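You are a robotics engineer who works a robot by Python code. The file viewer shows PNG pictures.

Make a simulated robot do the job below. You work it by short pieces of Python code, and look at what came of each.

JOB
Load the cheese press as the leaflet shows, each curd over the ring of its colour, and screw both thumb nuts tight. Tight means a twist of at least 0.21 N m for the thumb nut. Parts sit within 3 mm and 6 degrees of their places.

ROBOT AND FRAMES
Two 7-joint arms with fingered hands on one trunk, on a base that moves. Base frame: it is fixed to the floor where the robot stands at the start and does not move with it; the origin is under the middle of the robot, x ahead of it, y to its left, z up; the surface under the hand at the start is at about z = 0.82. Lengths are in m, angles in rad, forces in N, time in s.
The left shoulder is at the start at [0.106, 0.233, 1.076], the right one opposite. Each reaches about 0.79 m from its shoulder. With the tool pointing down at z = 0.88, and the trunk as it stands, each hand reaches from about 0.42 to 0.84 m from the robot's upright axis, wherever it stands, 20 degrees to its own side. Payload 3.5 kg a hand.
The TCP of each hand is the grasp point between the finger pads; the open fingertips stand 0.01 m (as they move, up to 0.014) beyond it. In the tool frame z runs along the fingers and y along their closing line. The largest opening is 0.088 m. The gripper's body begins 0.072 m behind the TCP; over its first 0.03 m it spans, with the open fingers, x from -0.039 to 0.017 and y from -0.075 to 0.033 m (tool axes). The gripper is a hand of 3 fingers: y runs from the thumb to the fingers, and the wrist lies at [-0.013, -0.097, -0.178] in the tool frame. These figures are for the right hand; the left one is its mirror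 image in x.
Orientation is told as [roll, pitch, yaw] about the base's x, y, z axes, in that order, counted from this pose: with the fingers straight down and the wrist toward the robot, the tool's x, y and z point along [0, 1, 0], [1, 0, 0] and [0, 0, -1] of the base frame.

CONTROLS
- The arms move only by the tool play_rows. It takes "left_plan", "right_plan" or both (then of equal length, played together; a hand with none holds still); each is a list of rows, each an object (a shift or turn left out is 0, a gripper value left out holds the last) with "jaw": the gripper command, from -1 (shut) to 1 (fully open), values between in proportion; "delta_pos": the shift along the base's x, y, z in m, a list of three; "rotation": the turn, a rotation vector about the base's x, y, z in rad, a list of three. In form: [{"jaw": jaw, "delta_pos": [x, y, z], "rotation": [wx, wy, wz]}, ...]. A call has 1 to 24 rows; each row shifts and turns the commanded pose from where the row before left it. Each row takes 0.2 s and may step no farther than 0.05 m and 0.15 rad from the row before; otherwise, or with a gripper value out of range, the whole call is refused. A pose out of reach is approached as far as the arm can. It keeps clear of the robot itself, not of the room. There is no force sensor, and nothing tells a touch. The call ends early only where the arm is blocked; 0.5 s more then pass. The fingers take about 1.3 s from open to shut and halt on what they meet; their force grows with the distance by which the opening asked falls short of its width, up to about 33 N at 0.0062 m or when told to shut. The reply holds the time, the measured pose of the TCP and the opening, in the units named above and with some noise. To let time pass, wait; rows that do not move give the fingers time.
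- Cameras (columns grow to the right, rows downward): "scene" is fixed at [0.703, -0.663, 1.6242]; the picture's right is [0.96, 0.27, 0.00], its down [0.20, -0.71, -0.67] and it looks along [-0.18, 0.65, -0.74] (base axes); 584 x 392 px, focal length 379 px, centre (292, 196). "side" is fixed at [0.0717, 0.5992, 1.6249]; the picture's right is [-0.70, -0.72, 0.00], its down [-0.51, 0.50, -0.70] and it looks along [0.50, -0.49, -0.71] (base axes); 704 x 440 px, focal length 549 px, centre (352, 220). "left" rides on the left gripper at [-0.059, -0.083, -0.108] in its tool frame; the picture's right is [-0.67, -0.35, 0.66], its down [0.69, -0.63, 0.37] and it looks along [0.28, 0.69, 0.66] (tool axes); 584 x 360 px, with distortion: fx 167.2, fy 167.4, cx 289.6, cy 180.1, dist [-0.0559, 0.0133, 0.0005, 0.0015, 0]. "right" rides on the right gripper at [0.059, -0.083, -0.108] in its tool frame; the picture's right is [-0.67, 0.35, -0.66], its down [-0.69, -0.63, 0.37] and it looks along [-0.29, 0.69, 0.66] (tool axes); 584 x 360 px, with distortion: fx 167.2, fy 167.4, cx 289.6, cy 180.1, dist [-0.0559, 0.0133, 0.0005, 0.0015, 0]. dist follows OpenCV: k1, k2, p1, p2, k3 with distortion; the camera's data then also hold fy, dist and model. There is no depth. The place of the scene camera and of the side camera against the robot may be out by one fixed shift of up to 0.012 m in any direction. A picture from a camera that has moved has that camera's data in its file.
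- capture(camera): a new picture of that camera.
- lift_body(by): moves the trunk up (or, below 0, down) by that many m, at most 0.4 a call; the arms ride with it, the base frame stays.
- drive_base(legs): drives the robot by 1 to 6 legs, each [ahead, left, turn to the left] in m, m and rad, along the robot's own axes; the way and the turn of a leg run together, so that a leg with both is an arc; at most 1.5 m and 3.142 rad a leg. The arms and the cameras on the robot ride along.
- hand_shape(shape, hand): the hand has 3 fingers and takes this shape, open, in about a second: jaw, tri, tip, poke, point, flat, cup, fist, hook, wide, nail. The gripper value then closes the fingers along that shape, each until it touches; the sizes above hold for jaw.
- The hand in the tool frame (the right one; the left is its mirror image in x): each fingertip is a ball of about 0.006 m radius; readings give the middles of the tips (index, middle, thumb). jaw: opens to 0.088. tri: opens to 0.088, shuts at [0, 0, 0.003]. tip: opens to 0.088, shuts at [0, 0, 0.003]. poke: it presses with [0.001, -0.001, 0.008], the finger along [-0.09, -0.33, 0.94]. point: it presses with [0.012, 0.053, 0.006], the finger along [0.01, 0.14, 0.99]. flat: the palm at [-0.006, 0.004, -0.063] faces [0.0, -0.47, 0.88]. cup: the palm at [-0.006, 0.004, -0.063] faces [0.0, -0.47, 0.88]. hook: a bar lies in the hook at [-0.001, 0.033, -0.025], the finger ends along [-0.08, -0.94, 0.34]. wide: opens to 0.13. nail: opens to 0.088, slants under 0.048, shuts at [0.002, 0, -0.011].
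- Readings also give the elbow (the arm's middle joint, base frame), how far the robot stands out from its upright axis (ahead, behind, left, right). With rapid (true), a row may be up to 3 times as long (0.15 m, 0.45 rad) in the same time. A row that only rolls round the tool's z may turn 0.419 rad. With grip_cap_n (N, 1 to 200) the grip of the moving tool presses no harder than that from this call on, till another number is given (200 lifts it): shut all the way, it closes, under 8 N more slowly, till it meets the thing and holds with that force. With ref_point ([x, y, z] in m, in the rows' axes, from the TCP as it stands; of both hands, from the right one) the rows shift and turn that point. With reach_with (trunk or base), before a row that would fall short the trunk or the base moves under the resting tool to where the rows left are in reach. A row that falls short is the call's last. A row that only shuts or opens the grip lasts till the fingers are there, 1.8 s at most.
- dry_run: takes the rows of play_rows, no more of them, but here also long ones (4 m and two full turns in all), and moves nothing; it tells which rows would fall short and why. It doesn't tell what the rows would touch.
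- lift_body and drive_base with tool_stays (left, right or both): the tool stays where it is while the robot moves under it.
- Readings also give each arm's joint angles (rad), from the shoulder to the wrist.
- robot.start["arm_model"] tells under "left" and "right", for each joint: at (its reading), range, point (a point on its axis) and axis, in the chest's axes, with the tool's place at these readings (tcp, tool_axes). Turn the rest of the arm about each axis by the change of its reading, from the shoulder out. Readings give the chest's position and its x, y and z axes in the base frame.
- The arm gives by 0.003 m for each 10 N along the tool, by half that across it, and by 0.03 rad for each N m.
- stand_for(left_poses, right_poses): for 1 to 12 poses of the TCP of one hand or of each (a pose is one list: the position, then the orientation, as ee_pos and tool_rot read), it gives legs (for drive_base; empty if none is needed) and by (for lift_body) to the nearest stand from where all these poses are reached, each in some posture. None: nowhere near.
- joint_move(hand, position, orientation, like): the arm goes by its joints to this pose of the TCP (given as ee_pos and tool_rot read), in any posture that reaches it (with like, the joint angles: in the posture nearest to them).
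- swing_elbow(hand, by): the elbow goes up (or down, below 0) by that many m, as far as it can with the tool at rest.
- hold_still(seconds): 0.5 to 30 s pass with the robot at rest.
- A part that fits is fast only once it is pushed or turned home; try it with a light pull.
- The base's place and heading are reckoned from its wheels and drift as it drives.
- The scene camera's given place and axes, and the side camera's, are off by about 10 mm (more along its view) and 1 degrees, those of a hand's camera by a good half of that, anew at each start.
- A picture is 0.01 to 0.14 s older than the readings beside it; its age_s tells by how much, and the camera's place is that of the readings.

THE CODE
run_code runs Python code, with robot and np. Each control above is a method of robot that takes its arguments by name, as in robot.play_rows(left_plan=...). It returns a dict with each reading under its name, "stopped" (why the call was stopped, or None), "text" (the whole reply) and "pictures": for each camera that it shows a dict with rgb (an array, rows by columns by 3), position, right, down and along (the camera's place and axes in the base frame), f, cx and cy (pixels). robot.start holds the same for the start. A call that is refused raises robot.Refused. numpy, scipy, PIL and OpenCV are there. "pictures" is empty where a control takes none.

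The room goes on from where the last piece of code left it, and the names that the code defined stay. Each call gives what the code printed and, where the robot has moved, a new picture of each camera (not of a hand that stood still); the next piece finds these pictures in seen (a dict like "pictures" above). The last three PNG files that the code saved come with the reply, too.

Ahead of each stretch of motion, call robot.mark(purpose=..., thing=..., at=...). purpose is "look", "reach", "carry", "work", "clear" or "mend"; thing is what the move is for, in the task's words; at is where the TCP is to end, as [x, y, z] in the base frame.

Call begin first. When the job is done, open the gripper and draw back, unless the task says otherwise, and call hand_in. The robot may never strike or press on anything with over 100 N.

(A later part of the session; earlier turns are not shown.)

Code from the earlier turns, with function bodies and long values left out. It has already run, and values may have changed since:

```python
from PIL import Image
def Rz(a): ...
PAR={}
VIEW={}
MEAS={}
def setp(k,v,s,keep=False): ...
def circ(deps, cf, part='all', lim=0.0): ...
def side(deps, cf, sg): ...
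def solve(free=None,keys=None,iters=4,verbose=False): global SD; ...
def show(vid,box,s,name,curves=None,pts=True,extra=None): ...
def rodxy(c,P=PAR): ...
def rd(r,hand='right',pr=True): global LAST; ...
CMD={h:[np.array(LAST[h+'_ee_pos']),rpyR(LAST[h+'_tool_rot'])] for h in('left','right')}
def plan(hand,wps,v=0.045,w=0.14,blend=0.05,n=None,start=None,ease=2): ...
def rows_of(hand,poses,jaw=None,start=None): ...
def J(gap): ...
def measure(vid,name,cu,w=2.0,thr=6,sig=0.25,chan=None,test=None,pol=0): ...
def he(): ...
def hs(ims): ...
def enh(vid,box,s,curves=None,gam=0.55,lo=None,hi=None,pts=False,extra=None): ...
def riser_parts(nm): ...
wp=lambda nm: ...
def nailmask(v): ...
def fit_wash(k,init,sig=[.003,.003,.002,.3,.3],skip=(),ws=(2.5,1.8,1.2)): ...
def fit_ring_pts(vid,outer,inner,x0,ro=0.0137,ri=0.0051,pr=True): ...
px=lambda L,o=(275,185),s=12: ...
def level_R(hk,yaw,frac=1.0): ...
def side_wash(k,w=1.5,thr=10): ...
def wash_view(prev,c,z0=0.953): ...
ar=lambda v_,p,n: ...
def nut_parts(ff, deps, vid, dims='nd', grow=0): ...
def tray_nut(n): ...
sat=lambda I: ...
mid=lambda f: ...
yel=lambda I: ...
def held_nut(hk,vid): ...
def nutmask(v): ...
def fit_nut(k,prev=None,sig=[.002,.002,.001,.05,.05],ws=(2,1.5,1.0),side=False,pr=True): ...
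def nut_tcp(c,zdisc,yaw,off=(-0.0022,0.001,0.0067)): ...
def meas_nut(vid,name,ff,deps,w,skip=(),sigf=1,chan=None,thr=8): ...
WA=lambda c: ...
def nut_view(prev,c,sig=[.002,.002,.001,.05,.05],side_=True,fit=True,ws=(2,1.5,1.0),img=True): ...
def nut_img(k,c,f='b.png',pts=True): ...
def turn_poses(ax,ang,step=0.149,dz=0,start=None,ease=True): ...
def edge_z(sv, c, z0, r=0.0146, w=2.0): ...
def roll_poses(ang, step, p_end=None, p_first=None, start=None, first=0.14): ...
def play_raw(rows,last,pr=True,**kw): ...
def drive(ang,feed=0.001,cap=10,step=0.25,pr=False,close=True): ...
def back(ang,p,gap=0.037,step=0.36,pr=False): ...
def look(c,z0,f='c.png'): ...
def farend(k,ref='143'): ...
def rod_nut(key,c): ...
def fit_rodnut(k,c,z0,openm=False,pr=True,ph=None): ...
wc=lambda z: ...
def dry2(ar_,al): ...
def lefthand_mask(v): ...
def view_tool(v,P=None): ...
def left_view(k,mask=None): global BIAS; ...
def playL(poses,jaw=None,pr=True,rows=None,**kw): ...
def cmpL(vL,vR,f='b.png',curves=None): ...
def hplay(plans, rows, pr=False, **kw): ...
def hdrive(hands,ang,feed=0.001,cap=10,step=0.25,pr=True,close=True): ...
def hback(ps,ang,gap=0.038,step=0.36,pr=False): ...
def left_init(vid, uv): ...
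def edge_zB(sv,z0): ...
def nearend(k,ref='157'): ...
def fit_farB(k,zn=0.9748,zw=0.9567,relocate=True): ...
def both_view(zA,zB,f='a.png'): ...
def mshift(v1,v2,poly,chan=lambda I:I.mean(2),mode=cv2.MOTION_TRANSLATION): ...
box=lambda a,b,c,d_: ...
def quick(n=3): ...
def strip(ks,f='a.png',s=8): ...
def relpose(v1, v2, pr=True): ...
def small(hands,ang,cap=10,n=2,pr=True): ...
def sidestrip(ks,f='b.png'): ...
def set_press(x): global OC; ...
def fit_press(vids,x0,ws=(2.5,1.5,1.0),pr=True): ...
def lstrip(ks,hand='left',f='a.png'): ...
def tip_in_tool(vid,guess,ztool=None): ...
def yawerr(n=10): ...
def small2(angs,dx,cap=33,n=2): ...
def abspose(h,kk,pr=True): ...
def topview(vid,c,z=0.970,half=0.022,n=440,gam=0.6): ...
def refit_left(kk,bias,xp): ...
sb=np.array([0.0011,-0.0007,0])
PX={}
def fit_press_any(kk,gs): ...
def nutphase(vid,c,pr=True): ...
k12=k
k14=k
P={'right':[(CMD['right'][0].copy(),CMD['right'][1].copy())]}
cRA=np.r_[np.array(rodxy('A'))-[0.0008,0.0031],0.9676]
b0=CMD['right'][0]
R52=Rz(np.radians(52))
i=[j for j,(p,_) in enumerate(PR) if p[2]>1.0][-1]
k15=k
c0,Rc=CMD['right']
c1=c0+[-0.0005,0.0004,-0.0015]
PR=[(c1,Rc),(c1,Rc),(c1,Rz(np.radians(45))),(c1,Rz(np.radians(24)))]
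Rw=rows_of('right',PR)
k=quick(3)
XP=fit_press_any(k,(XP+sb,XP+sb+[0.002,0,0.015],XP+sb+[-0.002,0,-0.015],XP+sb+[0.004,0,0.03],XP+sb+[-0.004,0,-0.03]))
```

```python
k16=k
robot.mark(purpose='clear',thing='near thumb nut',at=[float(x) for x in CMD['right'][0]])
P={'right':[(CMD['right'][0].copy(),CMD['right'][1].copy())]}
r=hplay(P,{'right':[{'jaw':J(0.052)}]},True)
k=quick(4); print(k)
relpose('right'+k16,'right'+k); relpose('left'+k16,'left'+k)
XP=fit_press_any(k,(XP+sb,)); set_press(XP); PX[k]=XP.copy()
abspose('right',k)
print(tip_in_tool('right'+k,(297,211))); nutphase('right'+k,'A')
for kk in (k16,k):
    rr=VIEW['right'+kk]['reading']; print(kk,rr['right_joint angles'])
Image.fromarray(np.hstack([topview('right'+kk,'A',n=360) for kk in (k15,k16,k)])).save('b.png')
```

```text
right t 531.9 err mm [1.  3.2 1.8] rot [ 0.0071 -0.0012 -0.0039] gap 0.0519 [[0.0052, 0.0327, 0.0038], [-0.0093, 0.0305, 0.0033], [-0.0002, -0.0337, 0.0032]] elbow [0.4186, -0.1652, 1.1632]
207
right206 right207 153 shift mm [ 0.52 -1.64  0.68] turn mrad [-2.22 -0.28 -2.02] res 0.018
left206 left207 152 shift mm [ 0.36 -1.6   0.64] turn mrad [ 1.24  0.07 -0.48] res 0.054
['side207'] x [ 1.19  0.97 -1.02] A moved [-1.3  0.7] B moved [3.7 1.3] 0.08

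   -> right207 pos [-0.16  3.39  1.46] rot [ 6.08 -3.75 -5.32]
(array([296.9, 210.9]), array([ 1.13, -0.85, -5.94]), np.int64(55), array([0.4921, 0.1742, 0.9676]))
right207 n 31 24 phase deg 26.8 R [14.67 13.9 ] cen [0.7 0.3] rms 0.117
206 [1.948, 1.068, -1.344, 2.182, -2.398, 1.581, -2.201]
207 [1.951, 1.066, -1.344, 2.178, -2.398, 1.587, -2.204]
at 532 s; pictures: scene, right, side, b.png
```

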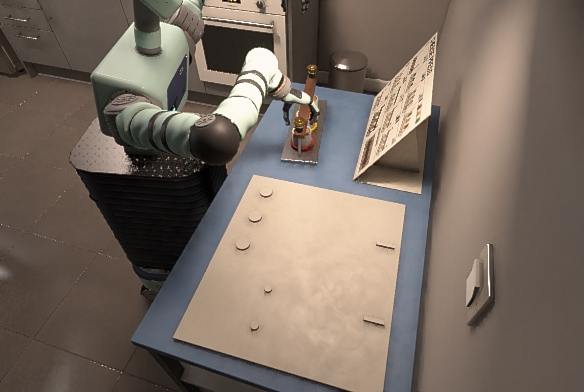

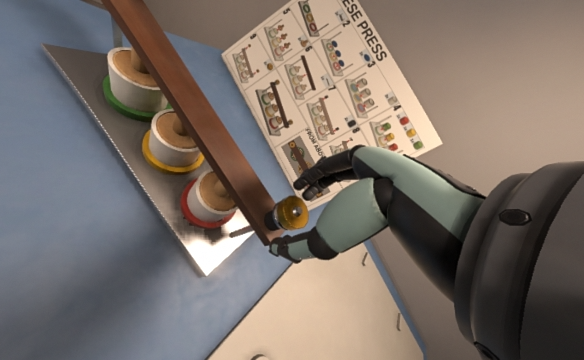

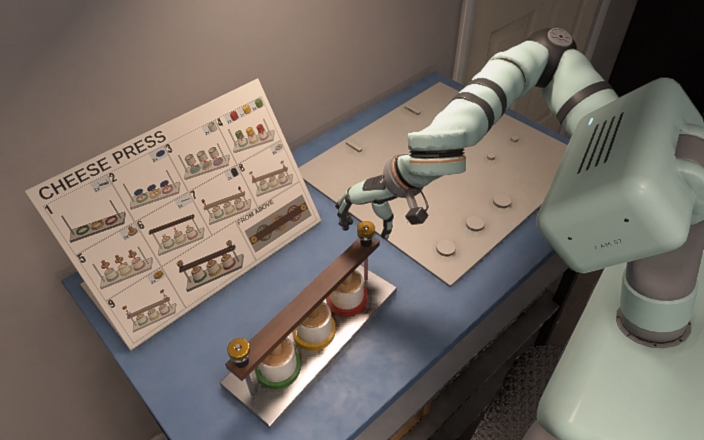

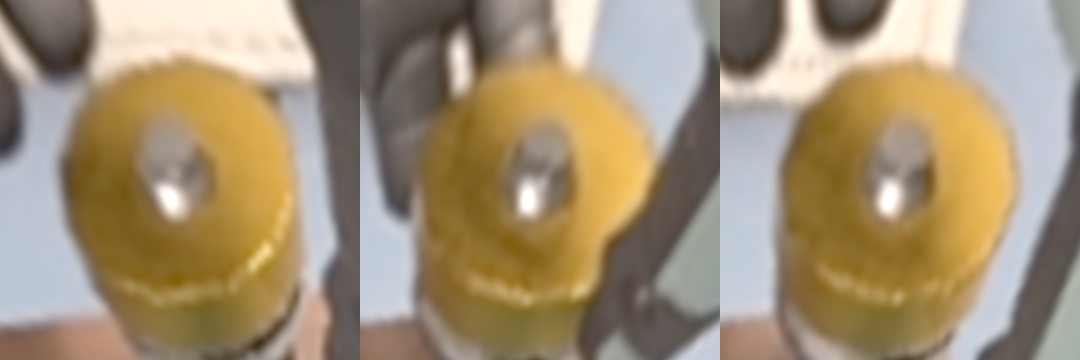

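```python
a0=CMD['right'][0]; end=np.array([0.42,-0.03,1.06])
robot.mark(purpose='clear',thing='cheese press',at=[float(x) for x in end])
PR=plan('right',[(a0+[0,0,0.055],np.radians(24)),(end,np.radians(10))],v=0.04,blend=0.02)
for p,R in PR: print(p.round(4))
r=hplay({'right':PR},{'right':rows_of('right',PR)},True)
k=quick(4); print(k)
XP=fit_press_any(k,(XP+sb,)); set_press(XP); PX[k]=XP.copy()
Image.fromarray(show('side'+k,(200,200,420,435),5,None,pts=False)).save('a.png')
sc=robot.capture(camera='scene')['pictures']['scene']['rgb']
Image.fromarray(sc[50:180,260:350]).resize((720,1040),Image.LANCZOS).save('b.png')
Image.fromarray(hs([VIEW['right'+k]['rgb'],VIEW['left'+k]['rgb']])).save('c.png')
```

```text
[0.4922 0.1709 0.9788]
[0.4922 0.1707 1.0041]
[0.4832 0.1458 1.0259]
[0.4706 0.1107 1.0328]
[0.4579 0.0755 1.0396]
[0.4453 0.0403 1.0464]
[0.4326 0.0052 1.0532]
[ 0.4242 -0.0183  1.0577]
[ 0.42 -0.03  1.06]
right t 534.9 err mm [ 0.6  4.  -0.7] rot [ 0.0076 -0.0028 -0.0085] gap 0.0523 [[0.0051, 0.0322, 0.0028], [-0.0089, 0.0322, 0.0027], [0.0001, -0.0322, 0.003]] elbow [0.242, -0.3271, 1.1824]
208
['side208'] x [ 1.15  0.98 -1.04] A moved [-1.4  0.7] B moved [3.7 1.3] 0.08
at 535 s; pictures: scene, right, side, a.png, b.png, c.png
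```

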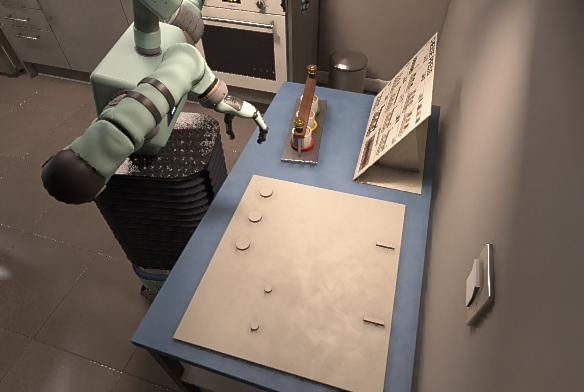

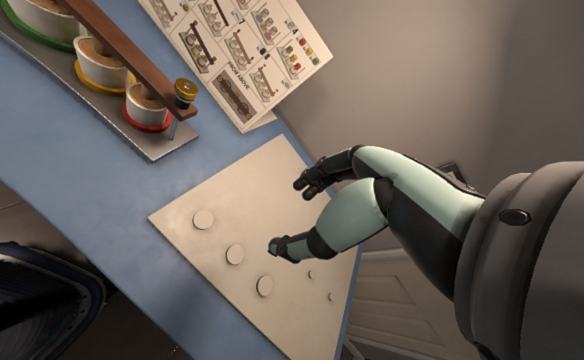

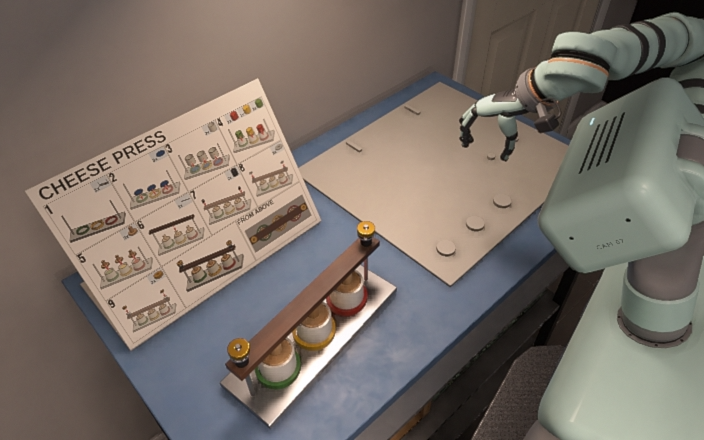

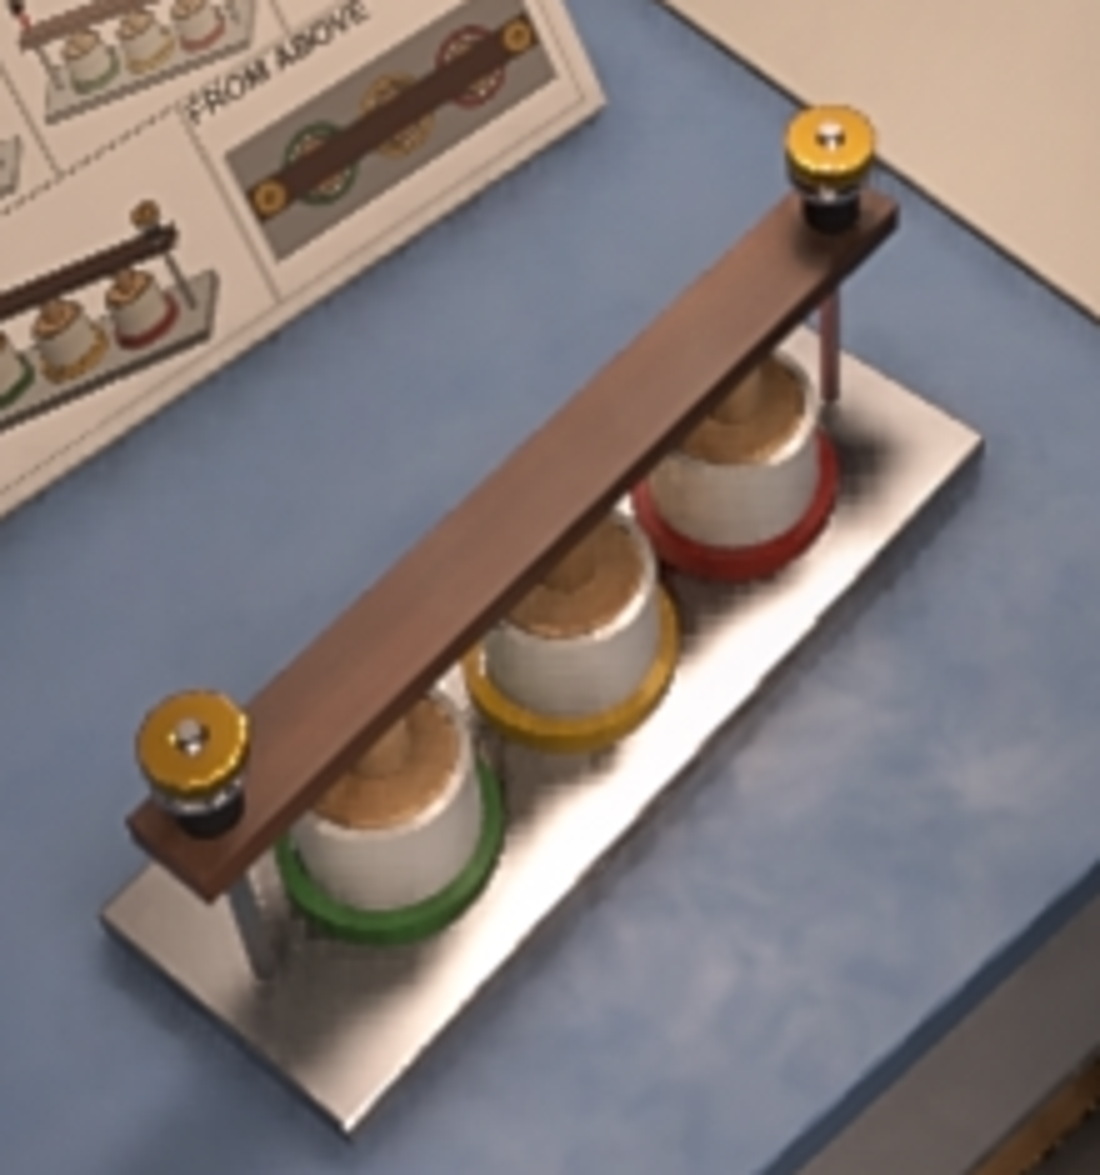

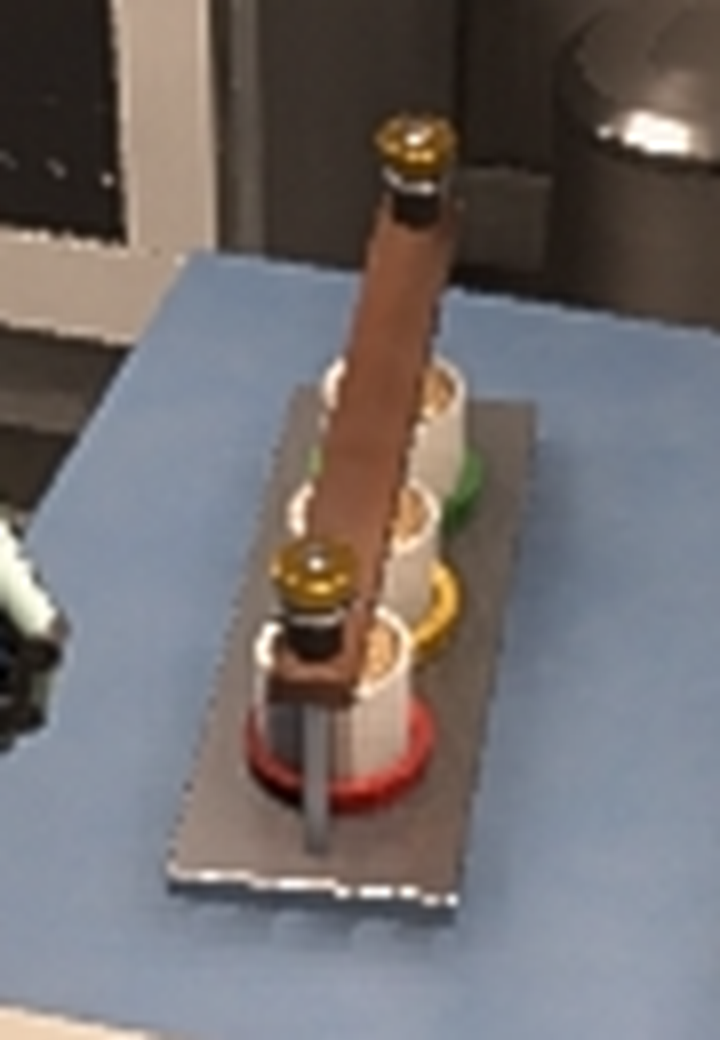

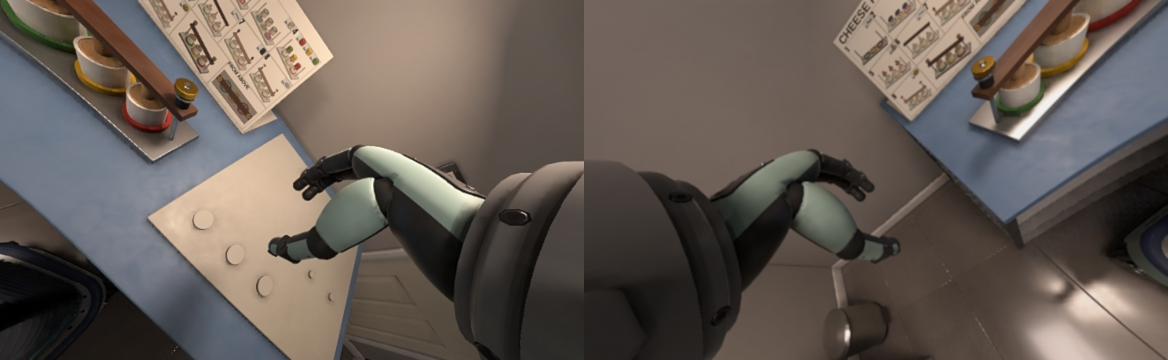

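```python
for c in 'AB': print(c,'nut top z',edge_z('side'+k,c,0.970))
ims=[enh('right205',tuple(int(x) for x in ar('right205',np.r_[rodxy('B'),0.956],22)),14,gam=0.6,lo=0,hi=200)]
v=VIEW['right'+k]; ims.append(enh('right'+k,(162,72,206,116),14,gam=0.6,lo=0,hi=200)); ims.append(enh('left'+k,(380,50,424,94),14,gam=0.6,lo=0,hi=200))
Image.fromarray(hs(ims)).save('a.png')
print(LAST['right_finger_gap'],LAST['left_finger_gap'],LAST['right_ee_pos'],LAST['left_ee_pos'])
```

```text
A nut top z (np.float64(0.9720087516483191), 12)
B nut top z (np.float64(0.972681388496553), 12)
0.0523 0.0503 [0.4206, -0.026, 1.0593] [0.3393, 0.6689, 1.0513]
at 535 s; pictures: a.png
```

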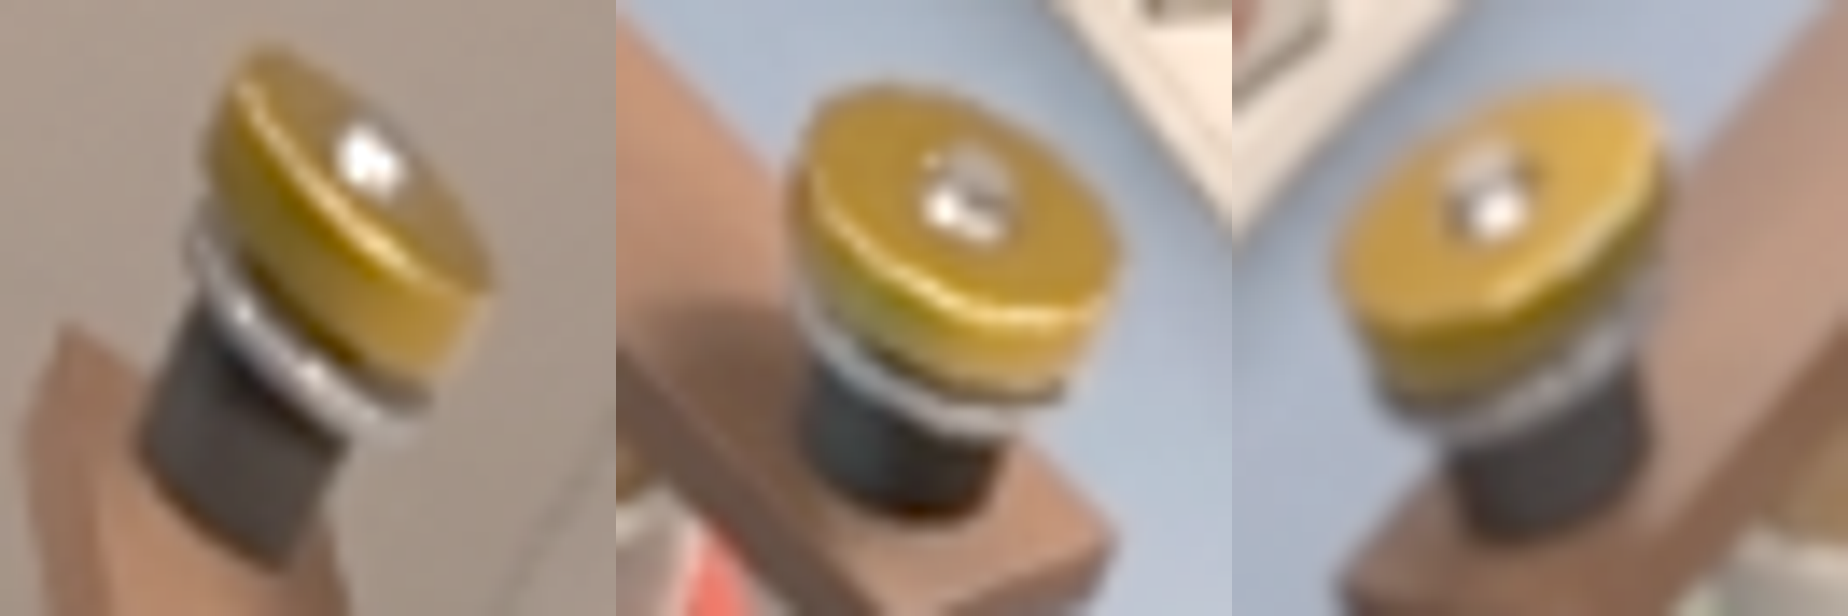

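```python
def fit_stack(vid,c,zn=0.9705,zw=0.9565):
    v=VIEW[vid]; m=v.pop('mask',None); setp('fb',[zn,zw,0,0,0,0],[.003,.003,.001,.001,.001,.001])
    N=lambda P:np.array(rodxy(c,P))+P['fb'][2:4]; W=N
    cs={'nt':circ(['fb'],lambda P:(*N(P),P['fb'][0],0.0145),'far',0.05),'nb':circ(['fb'],lambda P:(*N(P),P['fb'][0]-0.0089,0.0145),'near',0.05),
        'wb':circ(['fb'],lambda P:(*W(P),P['fb'][1]-0.0035,0.0139),'near',0.05)}
    for s in(1,-1): cs['ns%d'%s]=side(['fb'],lambda P:(*N(P),P['fb'][0]-0.008,P['fb'][0]-0.001,0.0146),s)
    for kk in [q for q in MEAS if q[1].startswith('fb')]: MEAS.pop(kk)
    for w in(2,1.2,1.0):
        for nm,cu in cs.items(): measure(vid,'fb'+nm,cu,w,chan=(lambda I:I[...,2]) if nm[0]=='n' else None,thr=6)
        solve(['fb'],iters=3)
    if m is not None: v['mask']=m
    print(vid,c,PAR['fb'][:4].round(4),SD['fb'][:2].round(4),'gap mm',round((PAR['fb'][0]-PAR['fb'][1]-0.0141)*1000,1))
set_press(PX['205']); fit_stack('right205','B')
set_press(XP); abspose('right',k); fit_stack('right'+k,'A')
set_press(XP+sb)
for c in 'AB': print(c,'nut top z (side, own frame)',edge_z('side'+k,c,0.970))
set_press(XP)
```

```text
right205 B [ 0.9696  0.9571 -0.0002  0.0007] [0.0003 0.0004] gap mm -1.6
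   -> right208 pos [-0.03  3.32 -1.23] rot [ 9.9  -4.16 -7.44]
right208 A [0.9696 0.9569 0.0002 0.0003] [0.0006 0.0008] gap mm -1.4
A nut top z (side, own frame) (np.float64(0.970670793862802), 12)
B nut top z (side, own frame) (np.float64(0.9707634404523554), 12)
at 535 s; pictures: none, as the robot has not moved
```

Request:
hand_in()

```text
Handed in.
```

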